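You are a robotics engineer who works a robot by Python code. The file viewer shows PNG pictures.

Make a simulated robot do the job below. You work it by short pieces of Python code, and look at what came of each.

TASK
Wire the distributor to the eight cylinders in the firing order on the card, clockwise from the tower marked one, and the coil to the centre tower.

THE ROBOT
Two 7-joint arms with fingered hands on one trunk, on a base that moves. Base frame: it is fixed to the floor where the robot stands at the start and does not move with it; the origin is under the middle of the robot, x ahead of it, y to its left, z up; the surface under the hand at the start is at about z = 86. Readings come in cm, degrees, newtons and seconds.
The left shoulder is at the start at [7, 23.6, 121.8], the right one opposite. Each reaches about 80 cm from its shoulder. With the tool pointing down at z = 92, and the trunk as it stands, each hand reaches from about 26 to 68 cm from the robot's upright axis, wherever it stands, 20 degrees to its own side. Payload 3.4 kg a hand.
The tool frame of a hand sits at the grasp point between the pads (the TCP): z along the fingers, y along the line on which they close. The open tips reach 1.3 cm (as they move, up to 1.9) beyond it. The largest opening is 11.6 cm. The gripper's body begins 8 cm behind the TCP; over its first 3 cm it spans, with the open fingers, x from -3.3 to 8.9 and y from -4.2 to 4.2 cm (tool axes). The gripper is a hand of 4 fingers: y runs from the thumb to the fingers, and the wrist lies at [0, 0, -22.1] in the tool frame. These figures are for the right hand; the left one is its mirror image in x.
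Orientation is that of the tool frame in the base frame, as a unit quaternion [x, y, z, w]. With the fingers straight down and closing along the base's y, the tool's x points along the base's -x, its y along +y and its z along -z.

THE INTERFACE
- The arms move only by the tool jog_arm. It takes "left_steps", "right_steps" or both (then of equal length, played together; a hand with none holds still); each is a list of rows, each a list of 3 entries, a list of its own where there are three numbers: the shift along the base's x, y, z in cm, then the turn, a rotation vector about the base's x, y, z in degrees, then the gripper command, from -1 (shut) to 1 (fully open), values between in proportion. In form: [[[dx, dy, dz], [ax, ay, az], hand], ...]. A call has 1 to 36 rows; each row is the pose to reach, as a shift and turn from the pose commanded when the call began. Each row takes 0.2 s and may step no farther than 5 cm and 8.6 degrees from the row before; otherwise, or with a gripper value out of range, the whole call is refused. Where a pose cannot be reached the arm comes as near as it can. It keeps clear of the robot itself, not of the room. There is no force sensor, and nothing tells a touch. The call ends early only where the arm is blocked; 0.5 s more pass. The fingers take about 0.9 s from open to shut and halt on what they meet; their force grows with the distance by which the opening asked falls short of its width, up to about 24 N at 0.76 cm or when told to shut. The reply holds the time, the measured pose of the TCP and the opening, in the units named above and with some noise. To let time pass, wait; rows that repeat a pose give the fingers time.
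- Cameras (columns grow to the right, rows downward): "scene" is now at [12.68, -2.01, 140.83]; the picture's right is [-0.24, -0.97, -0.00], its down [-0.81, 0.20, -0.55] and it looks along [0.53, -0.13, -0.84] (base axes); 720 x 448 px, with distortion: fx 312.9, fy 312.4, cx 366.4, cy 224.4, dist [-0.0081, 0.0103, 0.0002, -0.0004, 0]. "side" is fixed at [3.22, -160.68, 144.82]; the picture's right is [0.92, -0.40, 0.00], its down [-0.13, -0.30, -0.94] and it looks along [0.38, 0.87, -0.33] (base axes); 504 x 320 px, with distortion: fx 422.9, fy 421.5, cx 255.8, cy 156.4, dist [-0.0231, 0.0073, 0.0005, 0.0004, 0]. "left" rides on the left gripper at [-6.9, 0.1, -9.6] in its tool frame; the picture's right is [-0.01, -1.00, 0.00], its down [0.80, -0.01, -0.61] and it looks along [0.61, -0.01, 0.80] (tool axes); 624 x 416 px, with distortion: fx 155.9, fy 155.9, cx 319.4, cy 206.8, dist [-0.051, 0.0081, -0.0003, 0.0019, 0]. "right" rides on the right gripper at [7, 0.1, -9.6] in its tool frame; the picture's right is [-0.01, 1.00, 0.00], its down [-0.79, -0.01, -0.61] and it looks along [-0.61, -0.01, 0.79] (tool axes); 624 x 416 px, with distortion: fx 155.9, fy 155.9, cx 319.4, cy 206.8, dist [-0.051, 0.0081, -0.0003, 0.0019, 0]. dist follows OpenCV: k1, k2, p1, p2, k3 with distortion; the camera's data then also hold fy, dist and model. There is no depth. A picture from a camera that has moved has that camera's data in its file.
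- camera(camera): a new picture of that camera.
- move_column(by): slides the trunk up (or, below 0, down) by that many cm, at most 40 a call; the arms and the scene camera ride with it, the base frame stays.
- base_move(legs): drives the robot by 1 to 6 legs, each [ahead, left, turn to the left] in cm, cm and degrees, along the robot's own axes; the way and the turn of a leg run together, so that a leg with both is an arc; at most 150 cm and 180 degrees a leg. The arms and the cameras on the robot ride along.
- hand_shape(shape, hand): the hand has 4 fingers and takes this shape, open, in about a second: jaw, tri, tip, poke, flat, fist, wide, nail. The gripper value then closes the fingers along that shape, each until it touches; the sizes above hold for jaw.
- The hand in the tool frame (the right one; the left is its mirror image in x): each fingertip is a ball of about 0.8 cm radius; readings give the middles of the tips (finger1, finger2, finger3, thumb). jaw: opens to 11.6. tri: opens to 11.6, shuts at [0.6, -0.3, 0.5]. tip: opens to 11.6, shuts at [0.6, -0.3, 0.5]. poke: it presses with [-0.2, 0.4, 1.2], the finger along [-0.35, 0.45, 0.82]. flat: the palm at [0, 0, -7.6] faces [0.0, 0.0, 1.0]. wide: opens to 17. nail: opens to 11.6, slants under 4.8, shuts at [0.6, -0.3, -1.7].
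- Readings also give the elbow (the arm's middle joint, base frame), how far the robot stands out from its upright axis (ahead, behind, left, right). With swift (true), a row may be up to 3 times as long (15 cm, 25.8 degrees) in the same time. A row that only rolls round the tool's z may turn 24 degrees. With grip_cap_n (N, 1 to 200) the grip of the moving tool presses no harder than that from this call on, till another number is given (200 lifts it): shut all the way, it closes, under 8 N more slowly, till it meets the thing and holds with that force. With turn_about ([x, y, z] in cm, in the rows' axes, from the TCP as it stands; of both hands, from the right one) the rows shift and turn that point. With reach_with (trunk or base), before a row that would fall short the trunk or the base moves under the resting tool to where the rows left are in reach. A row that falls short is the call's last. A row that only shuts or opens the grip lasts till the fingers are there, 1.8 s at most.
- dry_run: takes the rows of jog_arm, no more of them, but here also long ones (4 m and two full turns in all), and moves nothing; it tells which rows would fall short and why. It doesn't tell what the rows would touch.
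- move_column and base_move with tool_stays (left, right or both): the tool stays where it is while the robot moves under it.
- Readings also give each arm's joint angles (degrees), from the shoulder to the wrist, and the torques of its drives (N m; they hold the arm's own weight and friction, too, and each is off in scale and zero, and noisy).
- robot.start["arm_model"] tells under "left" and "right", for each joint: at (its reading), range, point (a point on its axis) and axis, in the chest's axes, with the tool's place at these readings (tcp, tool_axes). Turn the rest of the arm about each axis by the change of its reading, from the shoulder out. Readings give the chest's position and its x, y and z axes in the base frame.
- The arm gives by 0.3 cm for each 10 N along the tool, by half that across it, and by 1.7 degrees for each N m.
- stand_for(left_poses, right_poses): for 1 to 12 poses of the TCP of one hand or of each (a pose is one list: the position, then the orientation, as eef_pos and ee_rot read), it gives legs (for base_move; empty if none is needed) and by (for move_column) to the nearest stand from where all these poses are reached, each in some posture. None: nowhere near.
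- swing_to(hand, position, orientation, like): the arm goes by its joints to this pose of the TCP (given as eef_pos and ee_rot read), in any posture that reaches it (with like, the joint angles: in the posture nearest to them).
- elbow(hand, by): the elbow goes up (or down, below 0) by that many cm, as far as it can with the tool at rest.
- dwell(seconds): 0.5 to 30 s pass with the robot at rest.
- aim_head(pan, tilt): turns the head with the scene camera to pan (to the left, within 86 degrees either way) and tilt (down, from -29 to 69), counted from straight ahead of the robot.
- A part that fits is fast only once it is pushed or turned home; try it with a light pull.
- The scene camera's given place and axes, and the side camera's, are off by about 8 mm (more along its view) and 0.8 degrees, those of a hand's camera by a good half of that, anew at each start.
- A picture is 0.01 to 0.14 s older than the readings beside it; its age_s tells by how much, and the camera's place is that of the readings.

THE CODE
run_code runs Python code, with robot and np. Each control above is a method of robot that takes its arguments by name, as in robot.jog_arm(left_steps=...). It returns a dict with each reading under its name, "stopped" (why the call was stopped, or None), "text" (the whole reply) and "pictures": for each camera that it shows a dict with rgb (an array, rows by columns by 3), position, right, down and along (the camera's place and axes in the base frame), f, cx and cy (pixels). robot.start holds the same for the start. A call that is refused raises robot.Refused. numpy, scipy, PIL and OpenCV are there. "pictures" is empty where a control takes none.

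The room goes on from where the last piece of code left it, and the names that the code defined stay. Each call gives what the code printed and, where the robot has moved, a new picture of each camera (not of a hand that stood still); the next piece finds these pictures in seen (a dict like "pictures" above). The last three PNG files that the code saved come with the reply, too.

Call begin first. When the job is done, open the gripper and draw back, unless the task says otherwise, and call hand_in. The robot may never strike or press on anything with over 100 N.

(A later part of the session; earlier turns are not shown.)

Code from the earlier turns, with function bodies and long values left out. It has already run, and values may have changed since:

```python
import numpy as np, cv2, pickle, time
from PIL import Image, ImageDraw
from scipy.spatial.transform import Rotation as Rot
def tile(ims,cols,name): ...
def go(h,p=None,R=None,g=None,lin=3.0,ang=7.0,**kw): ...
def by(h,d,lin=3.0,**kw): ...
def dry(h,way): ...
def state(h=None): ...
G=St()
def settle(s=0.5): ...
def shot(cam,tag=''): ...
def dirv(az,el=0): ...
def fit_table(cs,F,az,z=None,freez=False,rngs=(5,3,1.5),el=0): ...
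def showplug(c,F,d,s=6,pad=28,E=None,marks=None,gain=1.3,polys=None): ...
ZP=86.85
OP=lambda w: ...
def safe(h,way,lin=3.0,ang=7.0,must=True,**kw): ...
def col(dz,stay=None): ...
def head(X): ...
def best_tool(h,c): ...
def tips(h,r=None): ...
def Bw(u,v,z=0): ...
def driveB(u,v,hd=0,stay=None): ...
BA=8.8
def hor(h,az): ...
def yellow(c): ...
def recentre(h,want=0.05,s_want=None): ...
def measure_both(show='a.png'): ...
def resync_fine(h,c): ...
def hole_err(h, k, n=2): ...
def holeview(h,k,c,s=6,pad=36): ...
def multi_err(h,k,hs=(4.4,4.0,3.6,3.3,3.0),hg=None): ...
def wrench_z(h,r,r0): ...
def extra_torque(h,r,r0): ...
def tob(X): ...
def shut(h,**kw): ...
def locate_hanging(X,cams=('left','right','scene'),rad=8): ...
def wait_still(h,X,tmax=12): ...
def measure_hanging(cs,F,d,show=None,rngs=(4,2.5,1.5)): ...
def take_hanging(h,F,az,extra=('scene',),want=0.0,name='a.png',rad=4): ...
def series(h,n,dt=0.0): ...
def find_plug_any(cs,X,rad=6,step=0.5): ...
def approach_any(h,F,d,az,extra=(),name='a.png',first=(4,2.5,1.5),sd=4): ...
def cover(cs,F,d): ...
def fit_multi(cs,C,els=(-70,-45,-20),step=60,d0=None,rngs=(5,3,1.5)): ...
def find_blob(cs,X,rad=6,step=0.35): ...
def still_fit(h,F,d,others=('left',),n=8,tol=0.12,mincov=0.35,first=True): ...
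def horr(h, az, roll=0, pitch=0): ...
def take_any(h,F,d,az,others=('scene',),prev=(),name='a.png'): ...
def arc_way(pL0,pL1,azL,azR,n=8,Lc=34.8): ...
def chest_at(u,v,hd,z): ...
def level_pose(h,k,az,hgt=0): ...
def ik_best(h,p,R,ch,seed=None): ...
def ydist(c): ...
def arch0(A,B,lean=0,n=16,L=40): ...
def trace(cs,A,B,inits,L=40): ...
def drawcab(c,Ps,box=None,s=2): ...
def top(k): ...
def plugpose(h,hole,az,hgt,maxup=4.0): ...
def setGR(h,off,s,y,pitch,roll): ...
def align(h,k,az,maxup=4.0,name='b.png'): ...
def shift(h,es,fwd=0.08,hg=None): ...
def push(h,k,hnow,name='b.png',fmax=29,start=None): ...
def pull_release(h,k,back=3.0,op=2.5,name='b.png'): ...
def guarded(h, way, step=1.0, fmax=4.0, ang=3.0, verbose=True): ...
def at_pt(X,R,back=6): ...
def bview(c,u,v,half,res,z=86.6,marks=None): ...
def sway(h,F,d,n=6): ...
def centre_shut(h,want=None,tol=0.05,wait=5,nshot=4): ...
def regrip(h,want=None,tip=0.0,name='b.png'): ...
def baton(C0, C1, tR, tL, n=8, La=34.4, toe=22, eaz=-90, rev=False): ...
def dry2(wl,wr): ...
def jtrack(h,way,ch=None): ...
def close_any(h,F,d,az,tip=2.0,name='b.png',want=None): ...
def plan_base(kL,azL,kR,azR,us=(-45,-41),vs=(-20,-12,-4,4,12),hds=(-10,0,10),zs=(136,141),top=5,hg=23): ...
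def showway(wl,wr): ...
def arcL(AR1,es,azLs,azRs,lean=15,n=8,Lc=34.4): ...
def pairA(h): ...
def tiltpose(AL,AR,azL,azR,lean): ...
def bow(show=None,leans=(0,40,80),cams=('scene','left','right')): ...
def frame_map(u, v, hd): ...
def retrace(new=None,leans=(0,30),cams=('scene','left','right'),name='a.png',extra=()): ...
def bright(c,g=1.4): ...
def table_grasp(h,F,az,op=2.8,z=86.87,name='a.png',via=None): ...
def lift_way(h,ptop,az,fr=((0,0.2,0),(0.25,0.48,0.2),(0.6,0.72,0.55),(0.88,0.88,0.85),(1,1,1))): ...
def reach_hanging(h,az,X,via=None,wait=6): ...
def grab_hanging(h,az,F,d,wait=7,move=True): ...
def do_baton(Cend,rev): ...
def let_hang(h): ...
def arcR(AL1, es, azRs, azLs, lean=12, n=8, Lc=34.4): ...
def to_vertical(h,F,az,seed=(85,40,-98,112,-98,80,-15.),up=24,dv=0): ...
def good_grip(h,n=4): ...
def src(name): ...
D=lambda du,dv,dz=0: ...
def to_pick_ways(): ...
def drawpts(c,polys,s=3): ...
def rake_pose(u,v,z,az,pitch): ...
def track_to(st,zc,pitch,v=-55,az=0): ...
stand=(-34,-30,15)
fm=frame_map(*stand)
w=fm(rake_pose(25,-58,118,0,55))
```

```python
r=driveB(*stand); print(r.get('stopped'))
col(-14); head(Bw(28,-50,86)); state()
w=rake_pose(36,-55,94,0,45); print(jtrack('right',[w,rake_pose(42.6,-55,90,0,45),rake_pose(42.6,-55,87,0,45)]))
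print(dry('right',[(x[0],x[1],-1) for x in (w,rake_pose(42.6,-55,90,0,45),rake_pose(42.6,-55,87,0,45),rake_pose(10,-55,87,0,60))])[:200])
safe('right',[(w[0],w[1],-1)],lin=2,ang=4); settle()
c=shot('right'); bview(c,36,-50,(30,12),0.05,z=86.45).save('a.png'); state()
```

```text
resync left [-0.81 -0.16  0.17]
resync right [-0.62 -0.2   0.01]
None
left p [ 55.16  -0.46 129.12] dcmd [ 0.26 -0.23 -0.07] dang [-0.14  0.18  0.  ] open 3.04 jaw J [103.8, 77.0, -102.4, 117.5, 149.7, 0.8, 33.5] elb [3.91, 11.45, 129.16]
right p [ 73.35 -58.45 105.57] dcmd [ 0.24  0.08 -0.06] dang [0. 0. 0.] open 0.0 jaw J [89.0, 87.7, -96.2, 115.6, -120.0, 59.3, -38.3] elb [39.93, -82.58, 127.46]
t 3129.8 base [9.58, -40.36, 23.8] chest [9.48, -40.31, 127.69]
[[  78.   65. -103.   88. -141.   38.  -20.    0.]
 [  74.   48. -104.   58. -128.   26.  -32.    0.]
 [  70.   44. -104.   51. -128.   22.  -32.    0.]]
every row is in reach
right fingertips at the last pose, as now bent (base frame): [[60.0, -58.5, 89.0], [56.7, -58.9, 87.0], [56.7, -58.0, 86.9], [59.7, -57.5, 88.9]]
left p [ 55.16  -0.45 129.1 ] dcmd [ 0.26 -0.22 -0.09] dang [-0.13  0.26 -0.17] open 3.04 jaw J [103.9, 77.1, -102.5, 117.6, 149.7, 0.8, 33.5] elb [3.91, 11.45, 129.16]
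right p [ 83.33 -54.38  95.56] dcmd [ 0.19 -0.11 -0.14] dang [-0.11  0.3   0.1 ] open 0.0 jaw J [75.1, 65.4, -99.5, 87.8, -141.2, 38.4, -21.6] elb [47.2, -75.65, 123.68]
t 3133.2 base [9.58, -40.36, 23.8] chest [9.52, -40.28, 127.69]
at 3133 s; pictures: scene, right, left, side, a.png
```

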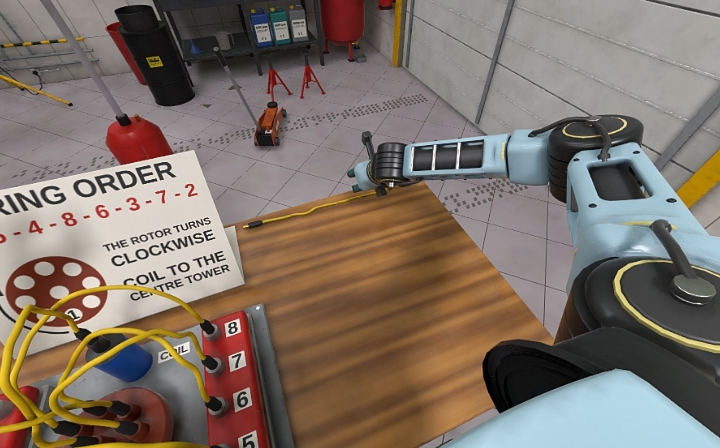

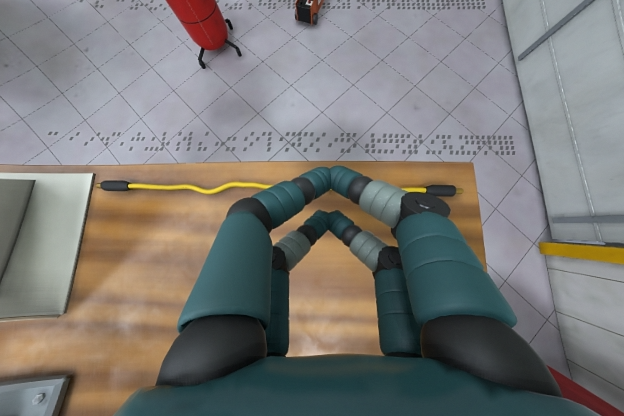

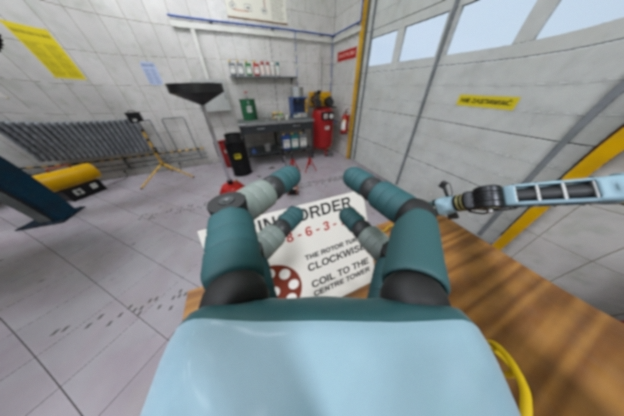

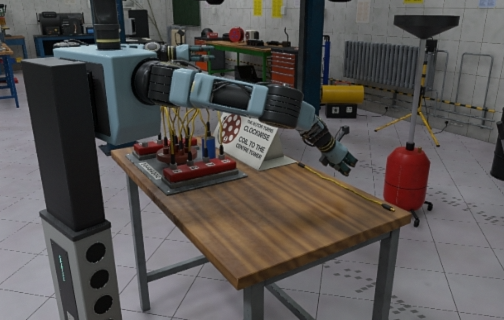

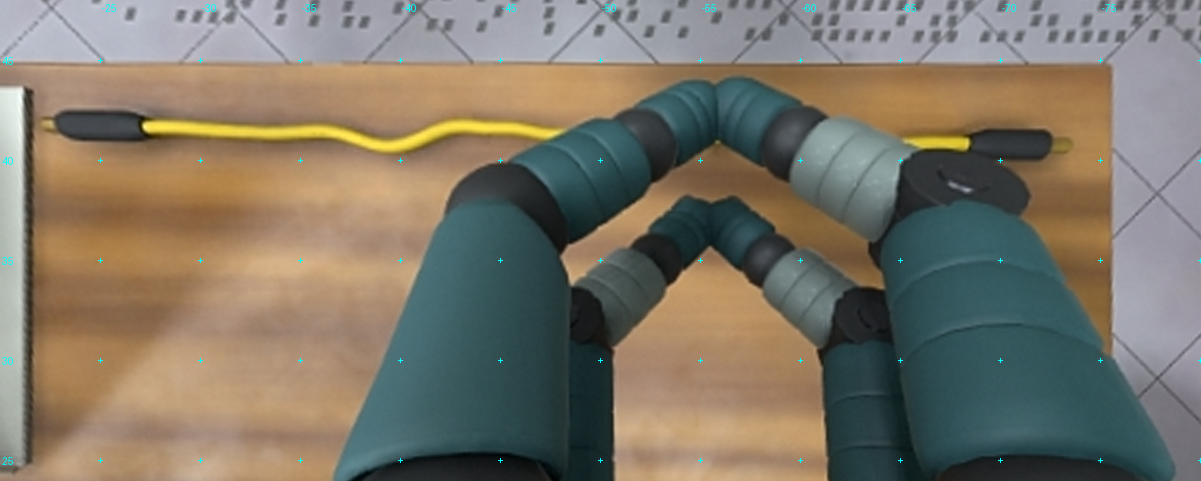

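```python
resync_fine('right',shot('right'))
w=rake_pose(43.1,-52,89.5,0,45); safe('right',[(w[0],w[1],-1)],lin=1.5); settle()
c=shot('right'); pt,Rt=best_tool('right',c); tp=tips('right'); low=[tob(pt+Rt.apply(t)) for t in tp]; print(np.round(low,2))
zl=min(x[2] for x in low); dzr=87.12-zl
r0=G.last; by('right',[0,0,dzr],lin=0.5); settle(); print('force',wrench_z('right',G.last,r0).round(1))
c=shot('right'); pt,Rt=best_tool('right',c); print(np.round([tob(pt+Rt.apply(t)) for t in tips('right')],2))
ims=[bview(c,36,-50,(30,12),0.08,z=86.45)]
p,R=G.cmd['right']; print(guarded('right',[(p+D(-14,0),R,-1)],step=1.0,fmax=6))
c=shot('right'); ims.append(bview(c,30,-50,(30,18),0.08,z=86.45)); head(Bw(25,-50,86))
ims.append(bview(shot('scene'),28,-50,(30,18),0.08,z=86.45)); tile(ims,2,'a.png'); state()
```

```text
[[ 45.73 -52.61  92.27]
 [ 43.09 -52.6   89.56]
 [ 43.05 -51.61  89.49]
 [ 45.65 -51.59  92.21]]
force [-1.2 -0.2  1. ]
[[ 45.58 -52.52  89.89]
 [ 42.94 -52.5   87.19]
 [ 42.9  -51.51  87.11]
 [ 45.51 -51.5   89.83]]
guard ok [4.6, 1.7, 4.9, 2.0, 2.5, 3.6, 3.4, 2.1, 2.2, 1.9, 2.3, 0.8, 4.4]
True
left p [ 55.31  -0.36 129.08] dcmd [ 0.41 -0.13 -0.11] dang [-0.14  0.18  0.  ] open 3.04 jaw J [105.4, 76.9, -103.7, 117.5, 150.0, 0.7, 33.6] elb [3.98, 11.4, 129.27]
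right p [ 75.55 -52.31  88.75] dcmd [-0.31  0.05 -0.08] dang [ 0.12 -0.15 -0.07] open 0.0 jaw J [50.7, 66.3, -84.2, 99.1, -164.4, 45.0, -4.8] elb [44.91, -76.79, 119.32]
t 3150.4 base [9.58, -40.36, 23.8] chest [9.55, -40.24, 127.55]
at 3150 s; pictures: scene, right, side, a.png
```

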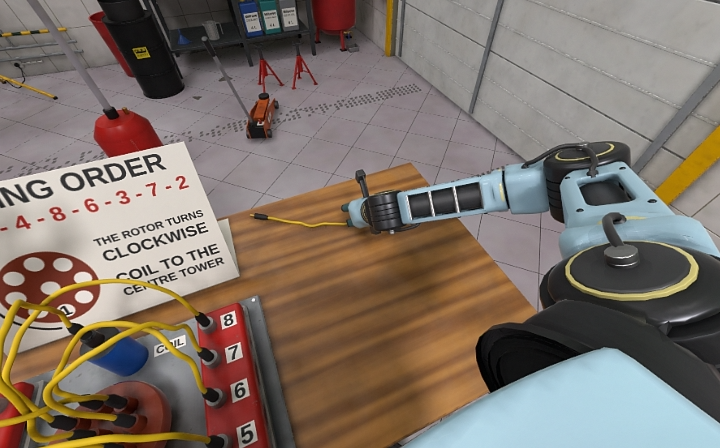

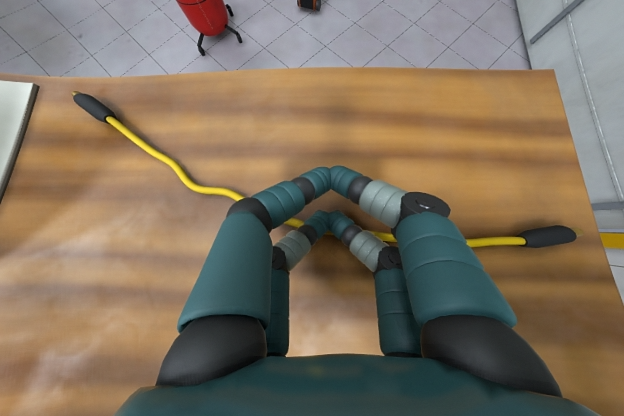

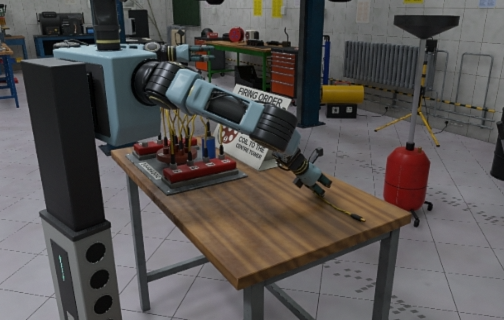

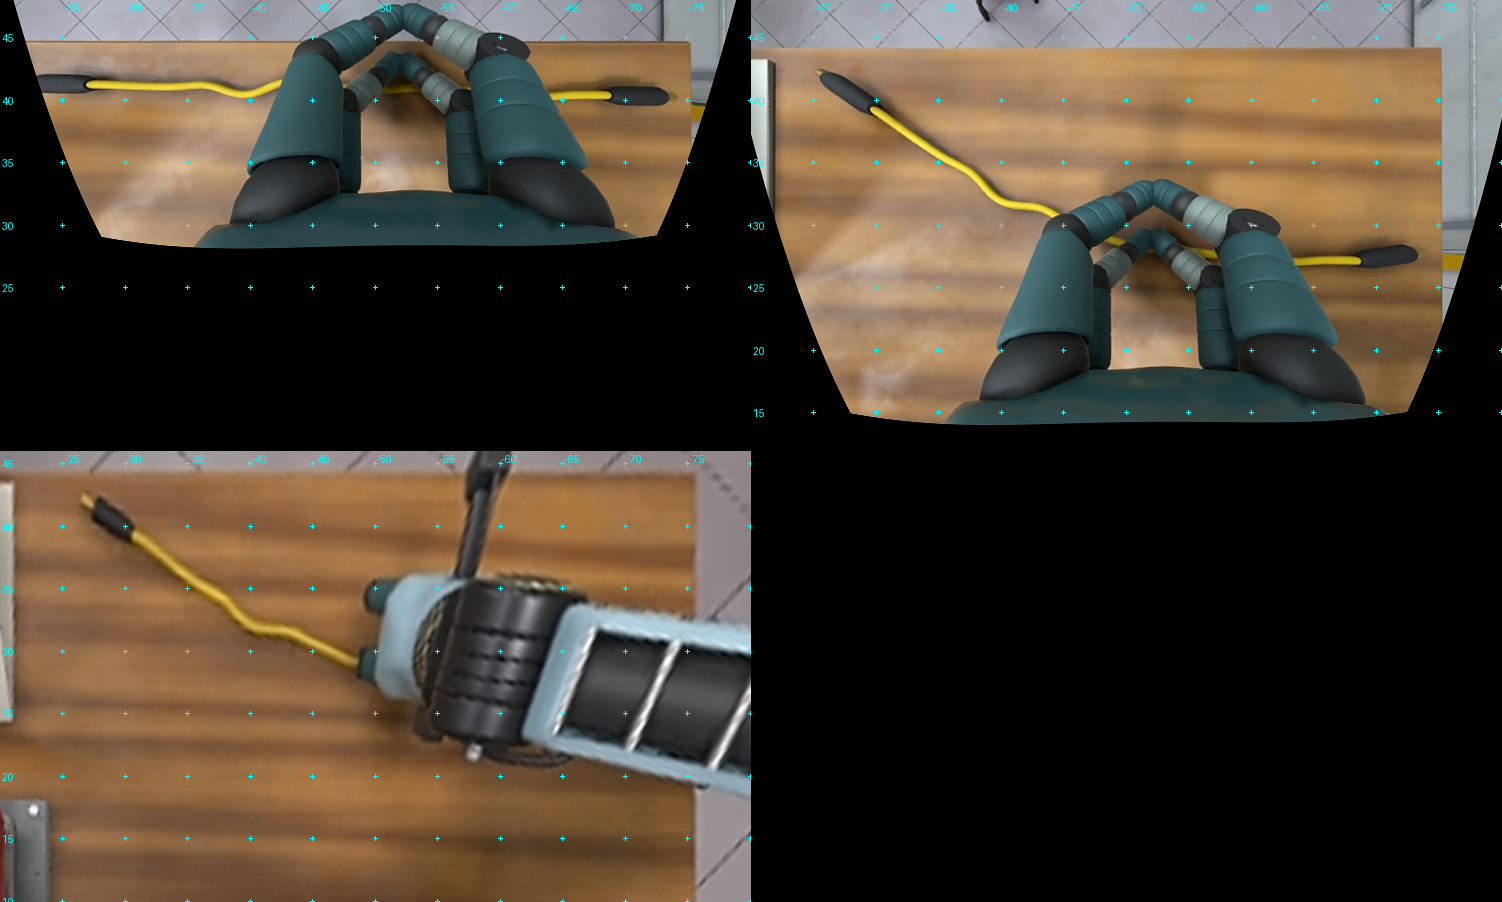

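```python
p,R=G.cmd['right']; go('right',p+D(2,0,4),lin=1.0)
w0=rake_pose(30,-62,91,-20,75); print(jtrack('right',[w0]))
safe('right',[(w0[0],w0[1],-1)],lin=1.5,ang=3); settle(); resync_fine('right',shot('right'))
c=shot('right'); pt,Rt=best_tool('right',c); print(np.round([tob(pt+Rt.apply(t)) for t in tips('right')],2))
bview(c,28,-55,(25,16),0.06,z=86.45).save('a.png')
C=np.array([42.,-27.]); arc=[]
for a_ in np.linspace(-109,-152,9):
    x=C+37*np.array([np.cos(np.radians(a_)),np.sin(np.radians(a_))]); arc.append(rake_pose(x[0],x[1],87.2,-20+(a_+109)*0.5,75))
print(jtrack('right',arc)); state()
```

```text
[[  66.   63.  -82.   71. -107.   64.  -43.    0.]]
[[ 33.14 -63.72  92.13]
 [ 29.73 -62.45  91.09]
 [ 30.01 -61.5   91.06]
 [ 33.4  -62.73  92.12]]
[[  60.   59.  -79.   66. -109.   60.  -43.    0.]
 [  59.   65.  -80.   79. -113.   61.  -32.    0.]
 [  57.   69.  -81.   89. -117.   62.  -22.    0.]
 [  56.   71.  -81.   97. -120.   64.  -12.    0.]
 [  55.   72.  -82.  105. -124.   67.   -3.    0.]
 [  54.   71.  -83.  110. -127.   70.    6.    0.]
 [  53.   69.  -83.  115. -129.   74.   15.    0.]
 [  53.   66.  -84.  118. -131.   79.   23.    0.]
 [  53.   61.  -85.  120. -133.   83.   31.    0.]]
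left p [ 55.17  -0.39 129.  ] dcmd [ 0.27 -0.16 -0.19] dang [-0.14  0.18  0.  ] open 3.04 jaw J [105.4, 77.0, -103.7, 117.6, 150.0, 0.8, 33.6] elb [3.98, 11.4, 129.27]
right p [ 78.86 -62.42  91.87] dcmd [-0.02  0.1  -0.1 ] dang [ 0.08 -0.14  0.22] open 0.0 jaw J [63.2, 63.8, -77.8, 73.5, -109.6, 64.4, -41.4] elb [46.92, -75.09, 121.03]
t 3155.7 base [9.58, -40.36, 23.8] chest [9.6, -40.37, 127.58]
at 3156 s; pictures: scene, right, left, side, a.png
```

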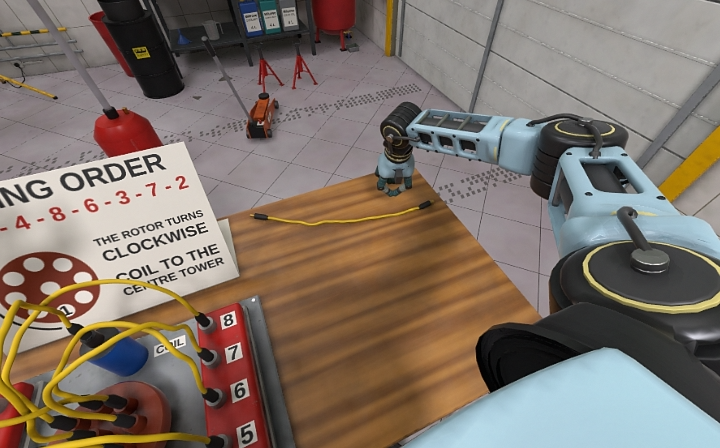

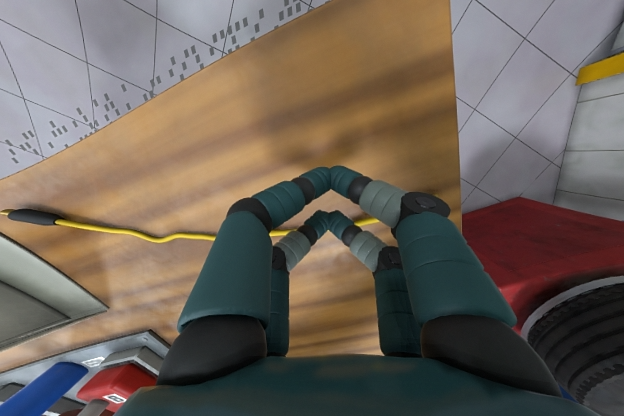

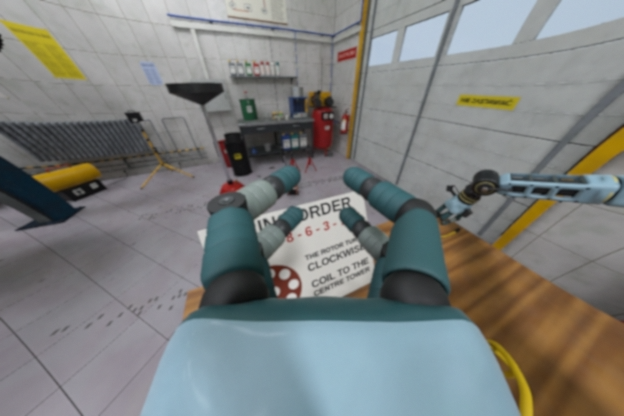

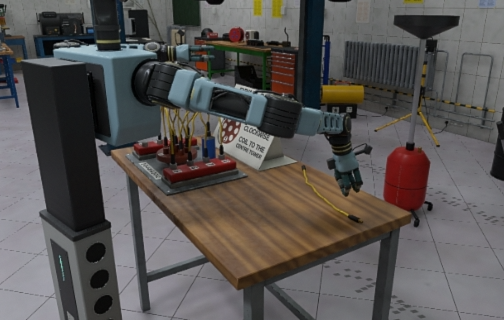

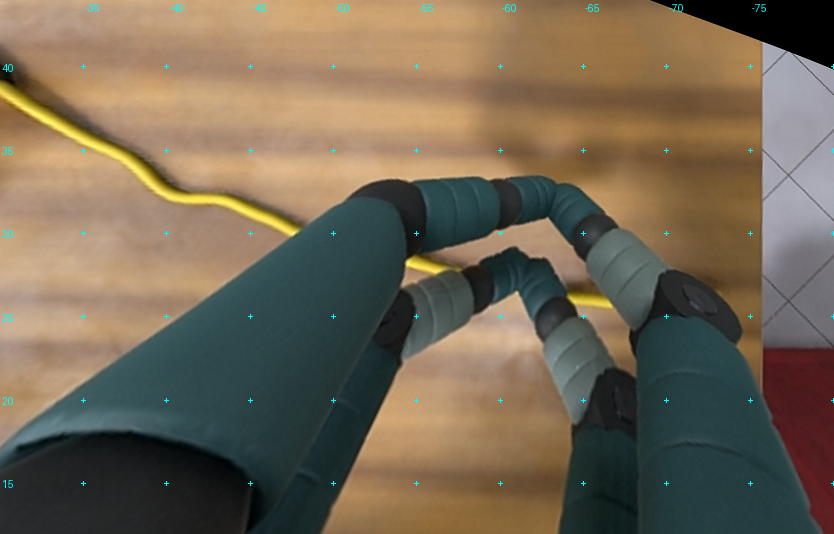

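```python
safe('right',[(arc[0][0],arc[0][1],-1)],lin=0.7)
c=shot('right'); pt,Rt=best_tool('right',c); print(np.round([tob(pt+Rt.apply(t)) for t in tips('right')],2))
print(guarded('right',[(x[0],x[1],-1) for x in arc[1:]],step=1.2,fmax=8))
p,R=G.cmd['right']; go('right',p+R.apply([0.7,0,0])+[0,0,10],lin=1.5)
head(Bw(18,-45,86)); bview(shot('scene'),18,-48,(28,30),0.07,z=86.45).save('a.png'); state()
```

```text
[[ 33.14 -63.8   88.22]
 [ 29.73 -62.54  87.21]
 [ 29.99 -61.59  87.17]
 [ 33.4  -62.81  88.2 ]]
guard ok [0.1, 1.3, 1.3, 2.6, 0.9, 1.3, 1.4, 1.1, 0.3, 0.6, 0.8, 0.9, 0.9, 0.7, 0.6, 2.1, 1.4, 0.5, 2.0, 1.2, 0.9, 1.9, 1.0]
True
left p [ 55.19  -0.39 129.11] dcmd [ 0.29 -0.16 -0.08] dang [-0.14  0.18  0.  ] open 3.04 jaw J [104.3, 77.0, -102.8, 117.5, 149.8, 0.8, 33.5] elb [3.98, 11.4, 129.27]
right p [ 55.96 -49.16  98.29] dcmd [-0.23  0.12 -0.07] dang [-0.38  0.02 -0.04] open 0.0 jaw J [59.7, 65.8, -74.3, 129.4, -120.4, 95.8, 28.1] elb [45.98, -75.93, 121.4]
t 3178.2 base [9.58, -40.36, 23.8] chest [9.51, -40.2, 127.69]
at 3178 s; pictures: scene, right, left, side, a.png
```

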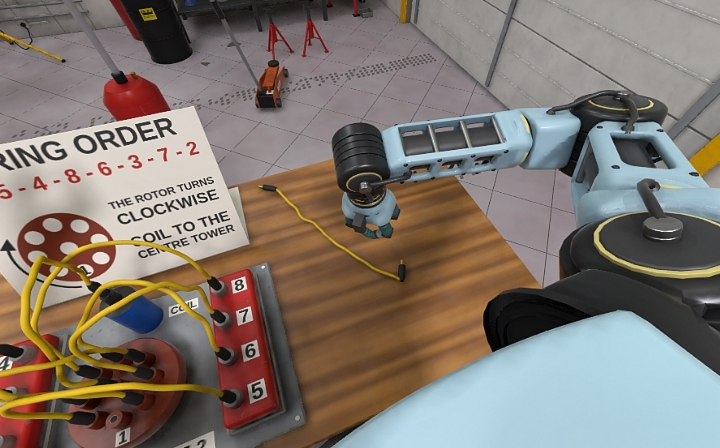

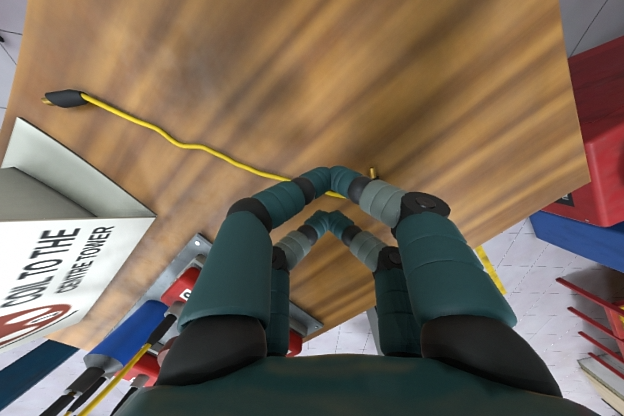

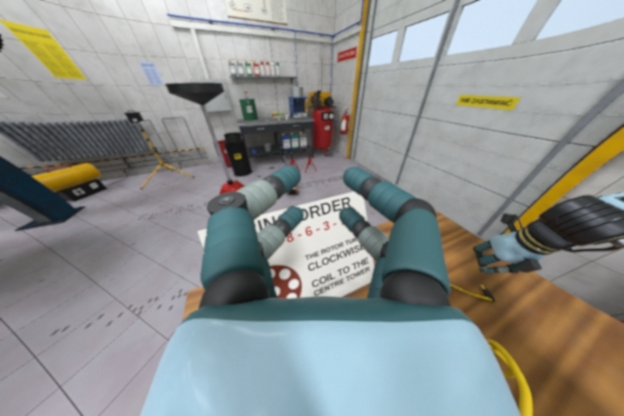

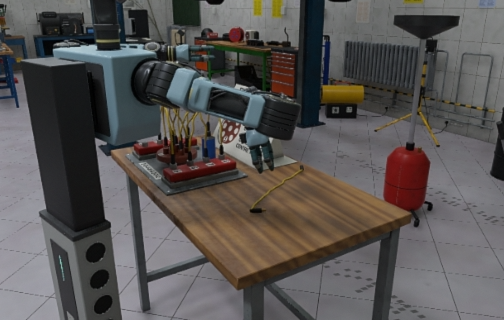

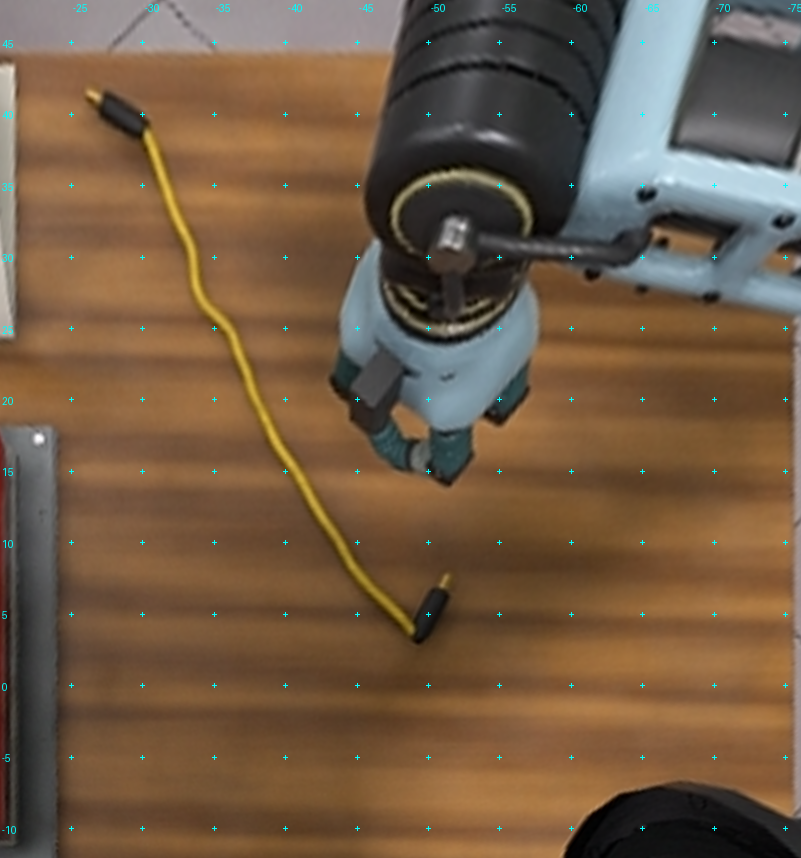

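```python
w=rake_pose(7.4,-48.8,92,-60,62); print(jtrack('right',[w]))
safe('right',[(w[0],w[1],-1)],lin=1.5,ang=4); settle(); resync_fine('right',shot('right'))
c=bright(shot('right')); F2,az2,el,E,q=fit_table([c],Bw(6.5,-50.8,ZP),BA-27,rngs=(7,4,2,1.5)); print(tob(F2),az2-BA,q)
tile([bview(c,5,-49,(10,10),0.04,z=86.6),showplug(c,F2,dirv(az2),5,30,E=E[0])],2,'a.png'); state()
```

```text
[[  56.   64.  -86.  130. -135.  102.   53.    0.]]
[  6.1  -50.57  86.85] -28.53205234171303 (30, 0.22)
left p [ 55.18  -0.4  129.11] dcmd [ 0.28 -0.17 -0.08] dang [-0.12  0.34  0.  ] open 3.04 jaw J [104.2, 77.0, -102.7, 117.5, 149.8, 0.8, 33.5] elb [3.98, 11.4, 129.27]
right p [ 53.69 -53.7   93.45] dcmd [-0.07  0.02  0.1 ] dang [-0.1   0.08 -0.03] open 0.0 jaw J [51.9, 63.0, -81.8, 130.1, -136.8, 104.1, 52.3] elb [45.28, -75.43, 118.65]
t 3180.4 base [9.58, -40.36, 23.8] chest [9.49, -40.2, 127.69]
at 3180 s; pictures: scene, right, side, a.png
```

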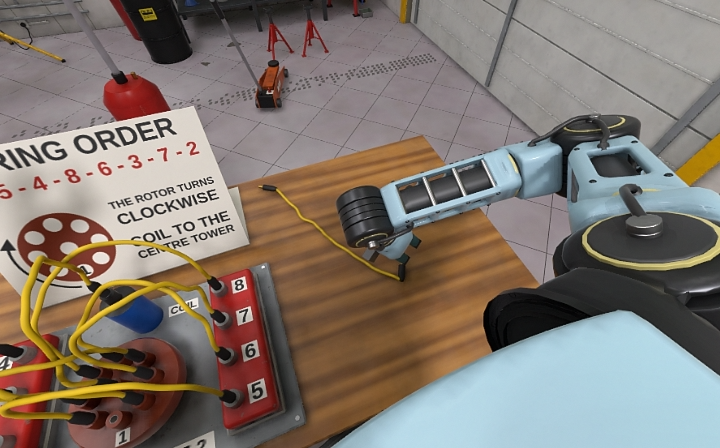

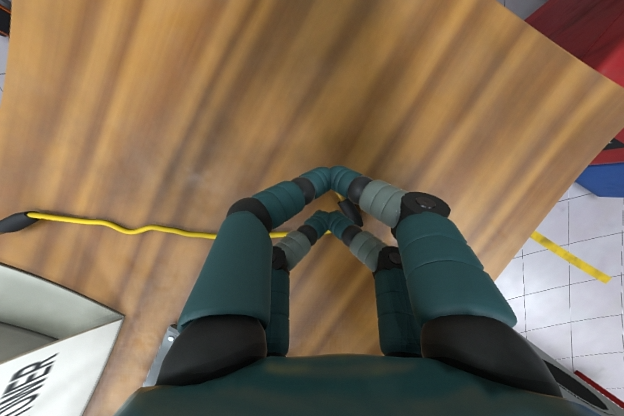

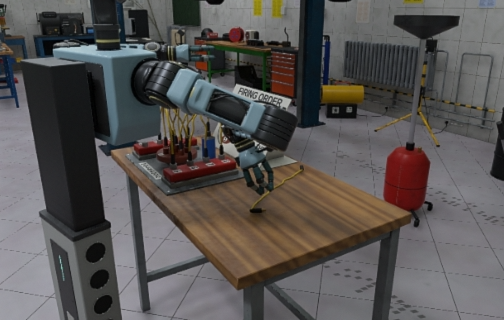

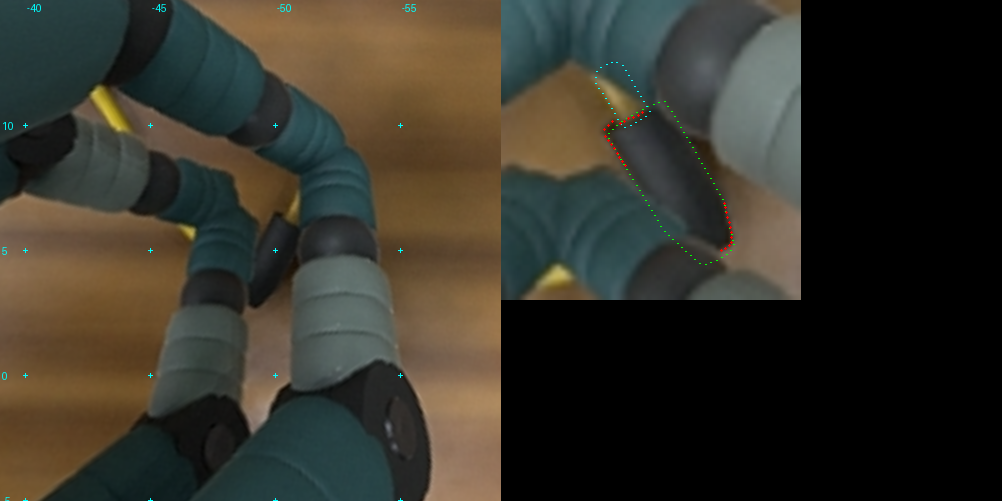

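```python
C=np.array([2.95,-48.85]); arc=[]
for a_,r_ in zip(np.linspace(8,-112,11),np.interp(np.linspace(0,1,11),[0,0.25,1],[4.2,3.3,3.2])):
    x=C+r_*np.array([np.cos(np.radians(a_)),np.sin(np.radians(a_))]); arc.append(rake_pose(x[0],x[1],87.2,-60,62))
print(dry('right',[(x[0],x[1],-1) for x in arc])[:60])
safe('right',[(arc[0][0]+[0,0,2],arc[0][1],-1),(arc[0][0],arc[0][1],-1)],lin=0.7)
c=shot('right'); pt,Rt=best_tool('right',c); print(np.round([tob(pt+Rt.apply(t)) for t in tips('right')],2))
print(guarded('right',[(x[0],x[1],-1) for x in arc[1:]],step=0.7,fmax=8))
p,R=G.cmd['right']; go('right',p+D(0.8,-0.4,0),lin=0.5); p,R=G.cmd['right']; safe('right',[(p+D(6,-4,12),Rot.from_euler('z',20,degrees=True)*R,-1)],lin=1.5)
head(Bw(12,-45,86)); bview(shot('scene'),18,-48,(28,30),0.07,z=86.45).save('a.png'); state()
```

```text
every row is in reach
right fingertips at the last pose, as 
[[  8.36 -51.31  89.  ]
 [  6.73 -48.36  87.22]
 [  7.55 -47.87  87.14]
 [  9.2  -50.72  88.96]]
guard ok [4.1, 5.3, 4.5, 2.8, 5.5, 1.5, 0.8, 5.1, 6.4, 4.8, 1.9, 4.0]
True
left p [ 55.24  -0.33 129.03] dcmd [ 0.34 -0.1  -0.16] dang [-0.15  0.1  -0.17] open 3.04 jaw J [104.7, 76.9, -103.1, 117.4, 149.9, 0.7, 33.6] elb [3.88, 11.29, 129.23]
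right p [ 56.1  -60.86 100.41] dcmd [-0.03  0.09 -0.12] dang [ 0.06  0.08 -0.14] open 0.0 jaw J [57.4, 92.8, -77.0, 144.1, -131.7, 87.2, 22.0] elb [37.75, -83.73, 127.37]
t 3197.6 base [9.58, -40.36, 23.8] chest [9.48, -40.27, 127.65]
at 3198 s; pictures: scene, right, left, side, a.png
```

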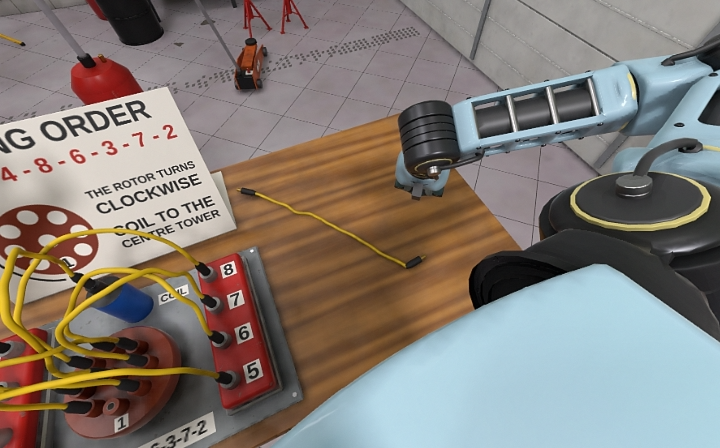

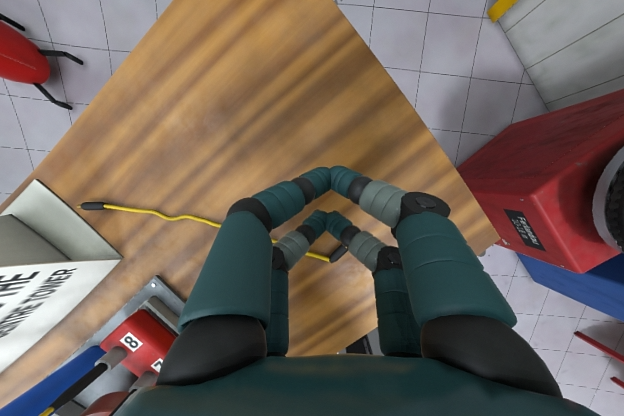

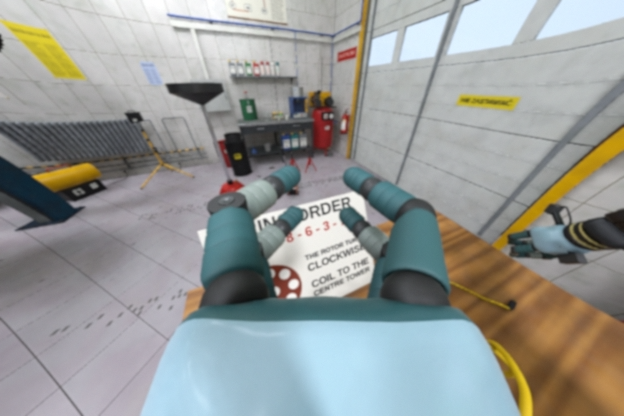

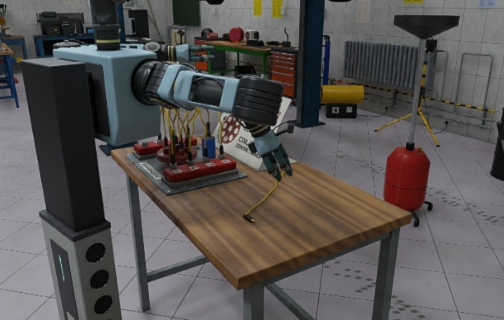

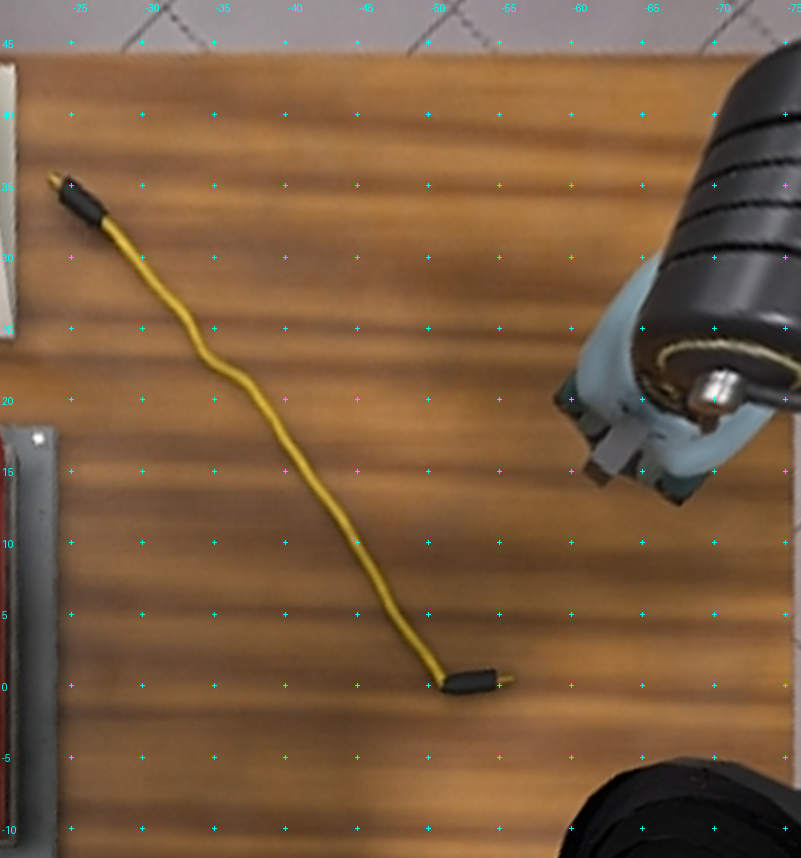

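```python
p,R=G.cmd['right']; safe('right',[(p+D(10,0,0),R,OP(2.4))],lin=1.5)
col(14.3)
r=driveB(-46,-31,15); r=driveB(-46,-38,0); r=driveB(-44,-52,0); head(Bw(5,-50,86))
safe('left',[(Bw(8,-34,128),hor('left',-38),OP(8))],lin=2.5)
state(); print(tob(G.cmd['right'][0]))
w=[rake_pose(2,-65,104,0,85),rake_pose(0.3,-54,98,60,80),rake_pose(0.3,-52.6,92,95,75)]
print(dry('right',[(x[0],x[1],OP(2.4)) for x in w])[:100]); print(jtrack('right',w))
```

```text
resync left [ 1.26 -0.09 -0.31]
resync right [0.8  0.16 0.04]
resync left [-0.43  0.25  0.07]
resync right [-0.43  0.19  0.14]
resync left [-0.06 -0.47  0.13]
resync right [-0.05 -0.46 -0.06]
left p [ 51.38 -37.81 128.04] dcmd [0.1  0.14 0.04] dang [0.14 0.21 0.13] open 8.07 jaw J [24.3, 80.0, -49.0, 125.6, 93.6, 15.2, 65.0] elb [6.44, -12.57, 136.32]
right p [ 52.86 -96.57 114.91] dcmd [-0.01 -0.12 -0.04] dang [ 0.03 -0.01 -0.1 ] open 2.45 jaw J [63.6, 79.9, -76.1, 122.5, -128.1, 86.7, 10.7] elb [24.97, -110.74, 138.94]
t 3212.8 base [2.79, -63.37, 9.1] chest [3.15, -63.76, 141.9]
[  0.62 -92.06 114.95]
every row is in reach
right fingertips at the last pose, as now bent (base frame): [[47.6, -53.6, 92
[[  63.   37.  -83.   96. -117.   80.  -29.    0.]
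 [  62.   20.  -94.   86. -118.   66.  -79.    0.]
 [  58.   16.  -97.   72. -106.   54. -126.    0.]]
at 3213 s; pictures: scene, right, left, side
```

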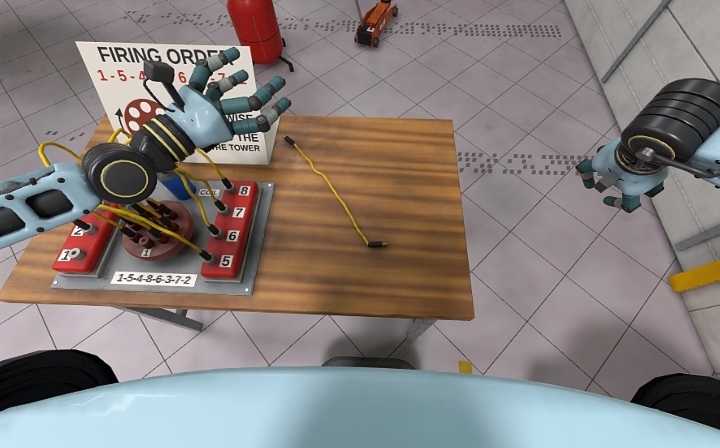

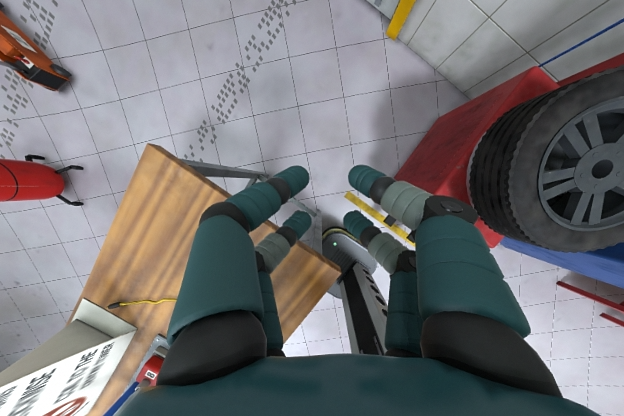

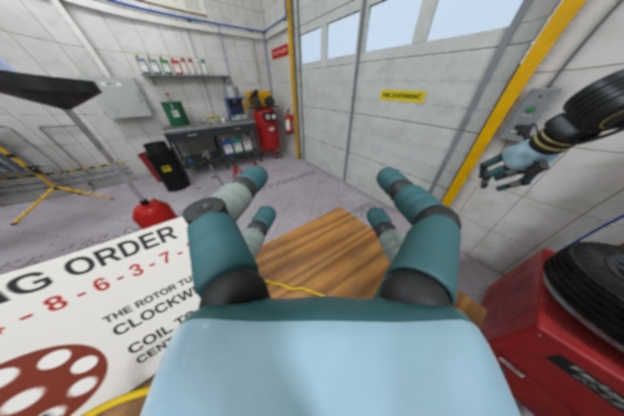

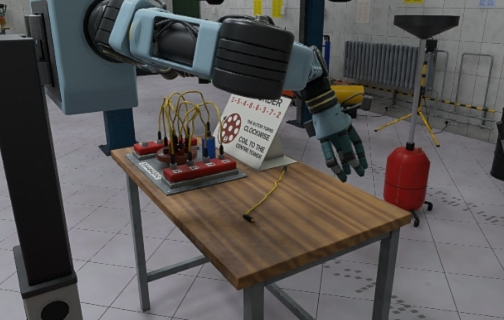

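```python
safe('right',[(x[0],x[1],OP(2.6)) for x in w],lin=2.5,ang=6); settle(); resync_fine('right',shot('right'))
c=bright(shot('right')); F2,az2,el,E,q=fit_table([c],Bw(0.4,-54.7,ZP),BA-85,rngs=(7,4,2,1.5)); print(tob(F2),az2-BA,q)
tile([bview(c,2,-51,(10,10),0.04,z=86.6),showplug(c,F2,dirv(az2),5,30,E=E[0])],2,'a.png'); state()
```

```text
[  0.39 -54.35  86.85] -83.62252497121398 (77, 0.06)
left p [ 51.46 -37.63 128.02] dcmd [0.18 0.32 0.02] dang [-0.02  0.26  0.13] open 8.07 jaw J [24.2, 80.1, -49.1, 125.7, 93.5, 15.4, 65.0] elb [6.45, -12.57, 136.25]
right p [ 46.1  -56.06  92.86] dcmd [-0.16 -0.1  -0.03] dang [0.19 0.1  0.  ] open 2.59 jaw J [57.3, 16.2, -95.9, 72.8, -108.3, 55.2, -125.2] elb [36.47, -87.17, 127.03]
t 3220.4 base [2.79, -63.37, 9.1] chest [3.31, -63.51, 141.94]
at 3220 s; pictures: scene, right, left, side, a.png
```

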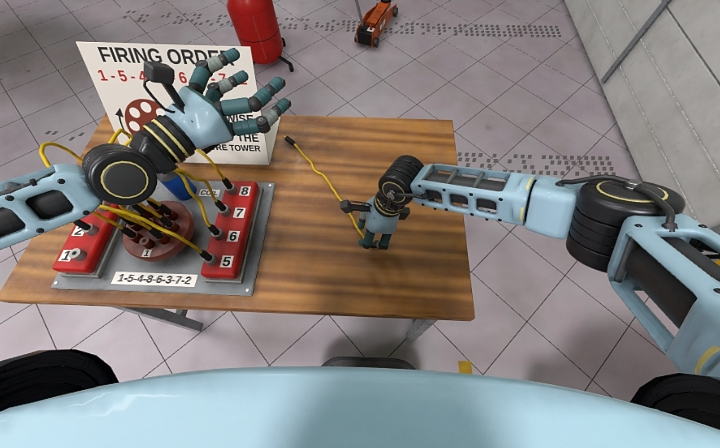

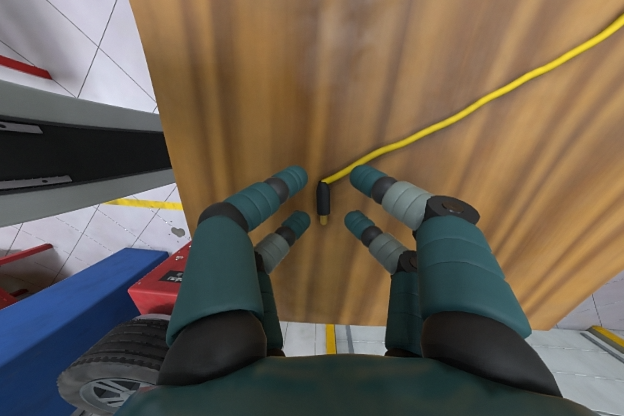

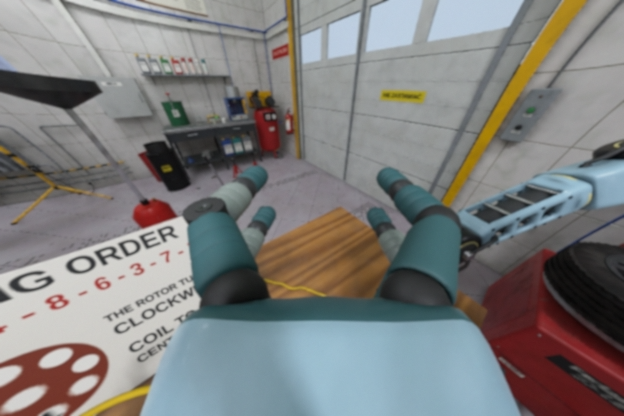

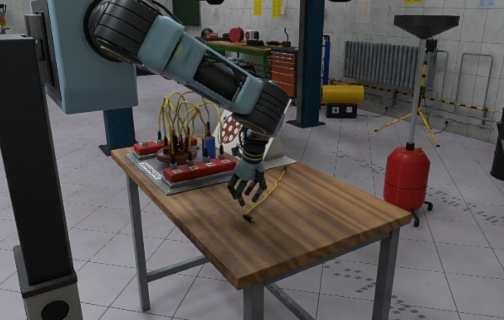

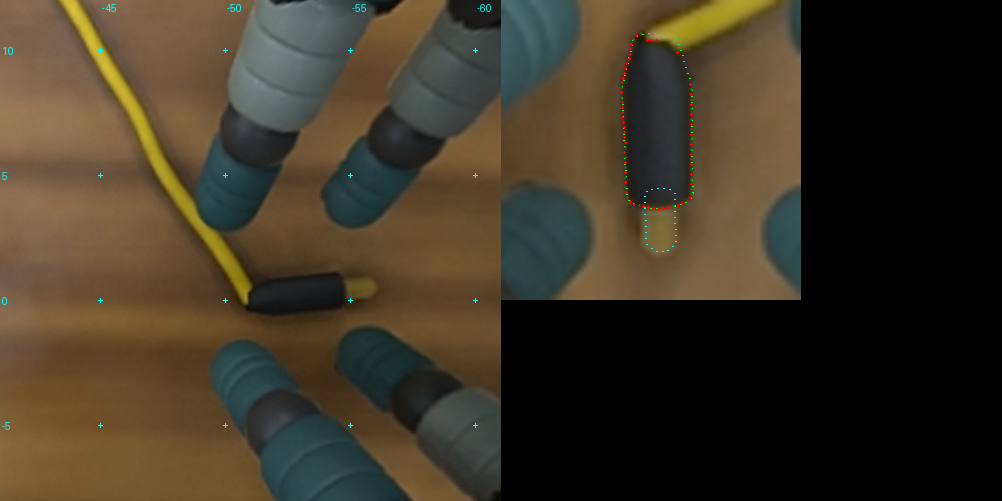

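```python
Fb=tob(F2); azb=az2-BA; dv_=lambda a:np.array([np.cos(np.radians(a)),np.sin(np.radians(a))])
gB=Fb[:2]-1.9*dv_(azb); J0=Fb[:2]-3.55*dv_(azb)
w1_=rake_pose(gB[0],gB[1],88.5,azb+180,75); go('right',*w1_,lin=1.0); settle()
pt,Rt=best_tool('right',shot('right')); e=pt-w1_[0]; print(e)
w2=rake_pose(gB[0],gB[1],86.98,azb+180,75); r0=G.last; go('right',w2[0]-e*[0.8,0.8,0.6],w2[1],lin=0.5); settle(); print(wrench_z('right',G.last,r0).round(1))
print(shut('right')); ims=[crop1 for crop1 in [Image.fromarray(shot('right')['rgb']).crop((230,120,430,320)).resize((400,400))]]
way=[]
for s in np.linspace(0.125,1,8):
    a_=azb+(-152-azb)*s; Jn=J0+4*s*dv_(-160); g_=Jn+1.65*dv_(a_); w=rake_pose(g_[0],g_[1],87.3,a_+180,75); way.append((w[0]-e*[0.8,0.8,0.6],w[1],-1))
safe('right',way,lin=0.6,ang=3); ims.append(Image.fromarray(shot('right')['rgb']).crop((230,120,430,320)).resize((400,400)))
by('right',[0,0,-0.25],lin=0.3); go('right',g=OP(2.8)); by('right',[0,0,5],lin=1); settle()
c=bright(shot('right')); ims.append(bview(c,0,-51,(10,10),0.05,z=86.6)); tile(ims,3,'a.png'); state()
```

```text
[ 0.   -0.01  0.07]
[ 0.4 -0.1  1.4]
(2.42, 1.03)
left p [ 51.46 -37.64 128.02] dcmd [0.18 0.31 0.02] dang [0.02 0.08 0.2 ] open 8.07 jaw J [24.2, 80.0, -49.1, 125.6, 93.5, 15.3, 65.0] elb [6.45, -12.57, 136.25]
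right p [ 42.36 -57.71  93.02] dcmd [-0.12 -0.03  0.04] dang [0.15 0.   0.52] open 2.79 jaw J [45.2, 21.3, -90.0, 92.6, -145.4, 67.1, -38.0] elb [33.17, -90.18, 123.09]
t 3234.6 base [2.79, -63.37, 9.1] chest [3.27, -63.52, 141.94]
at 3235 s; pictures: scene, right, left, side, a.png
```

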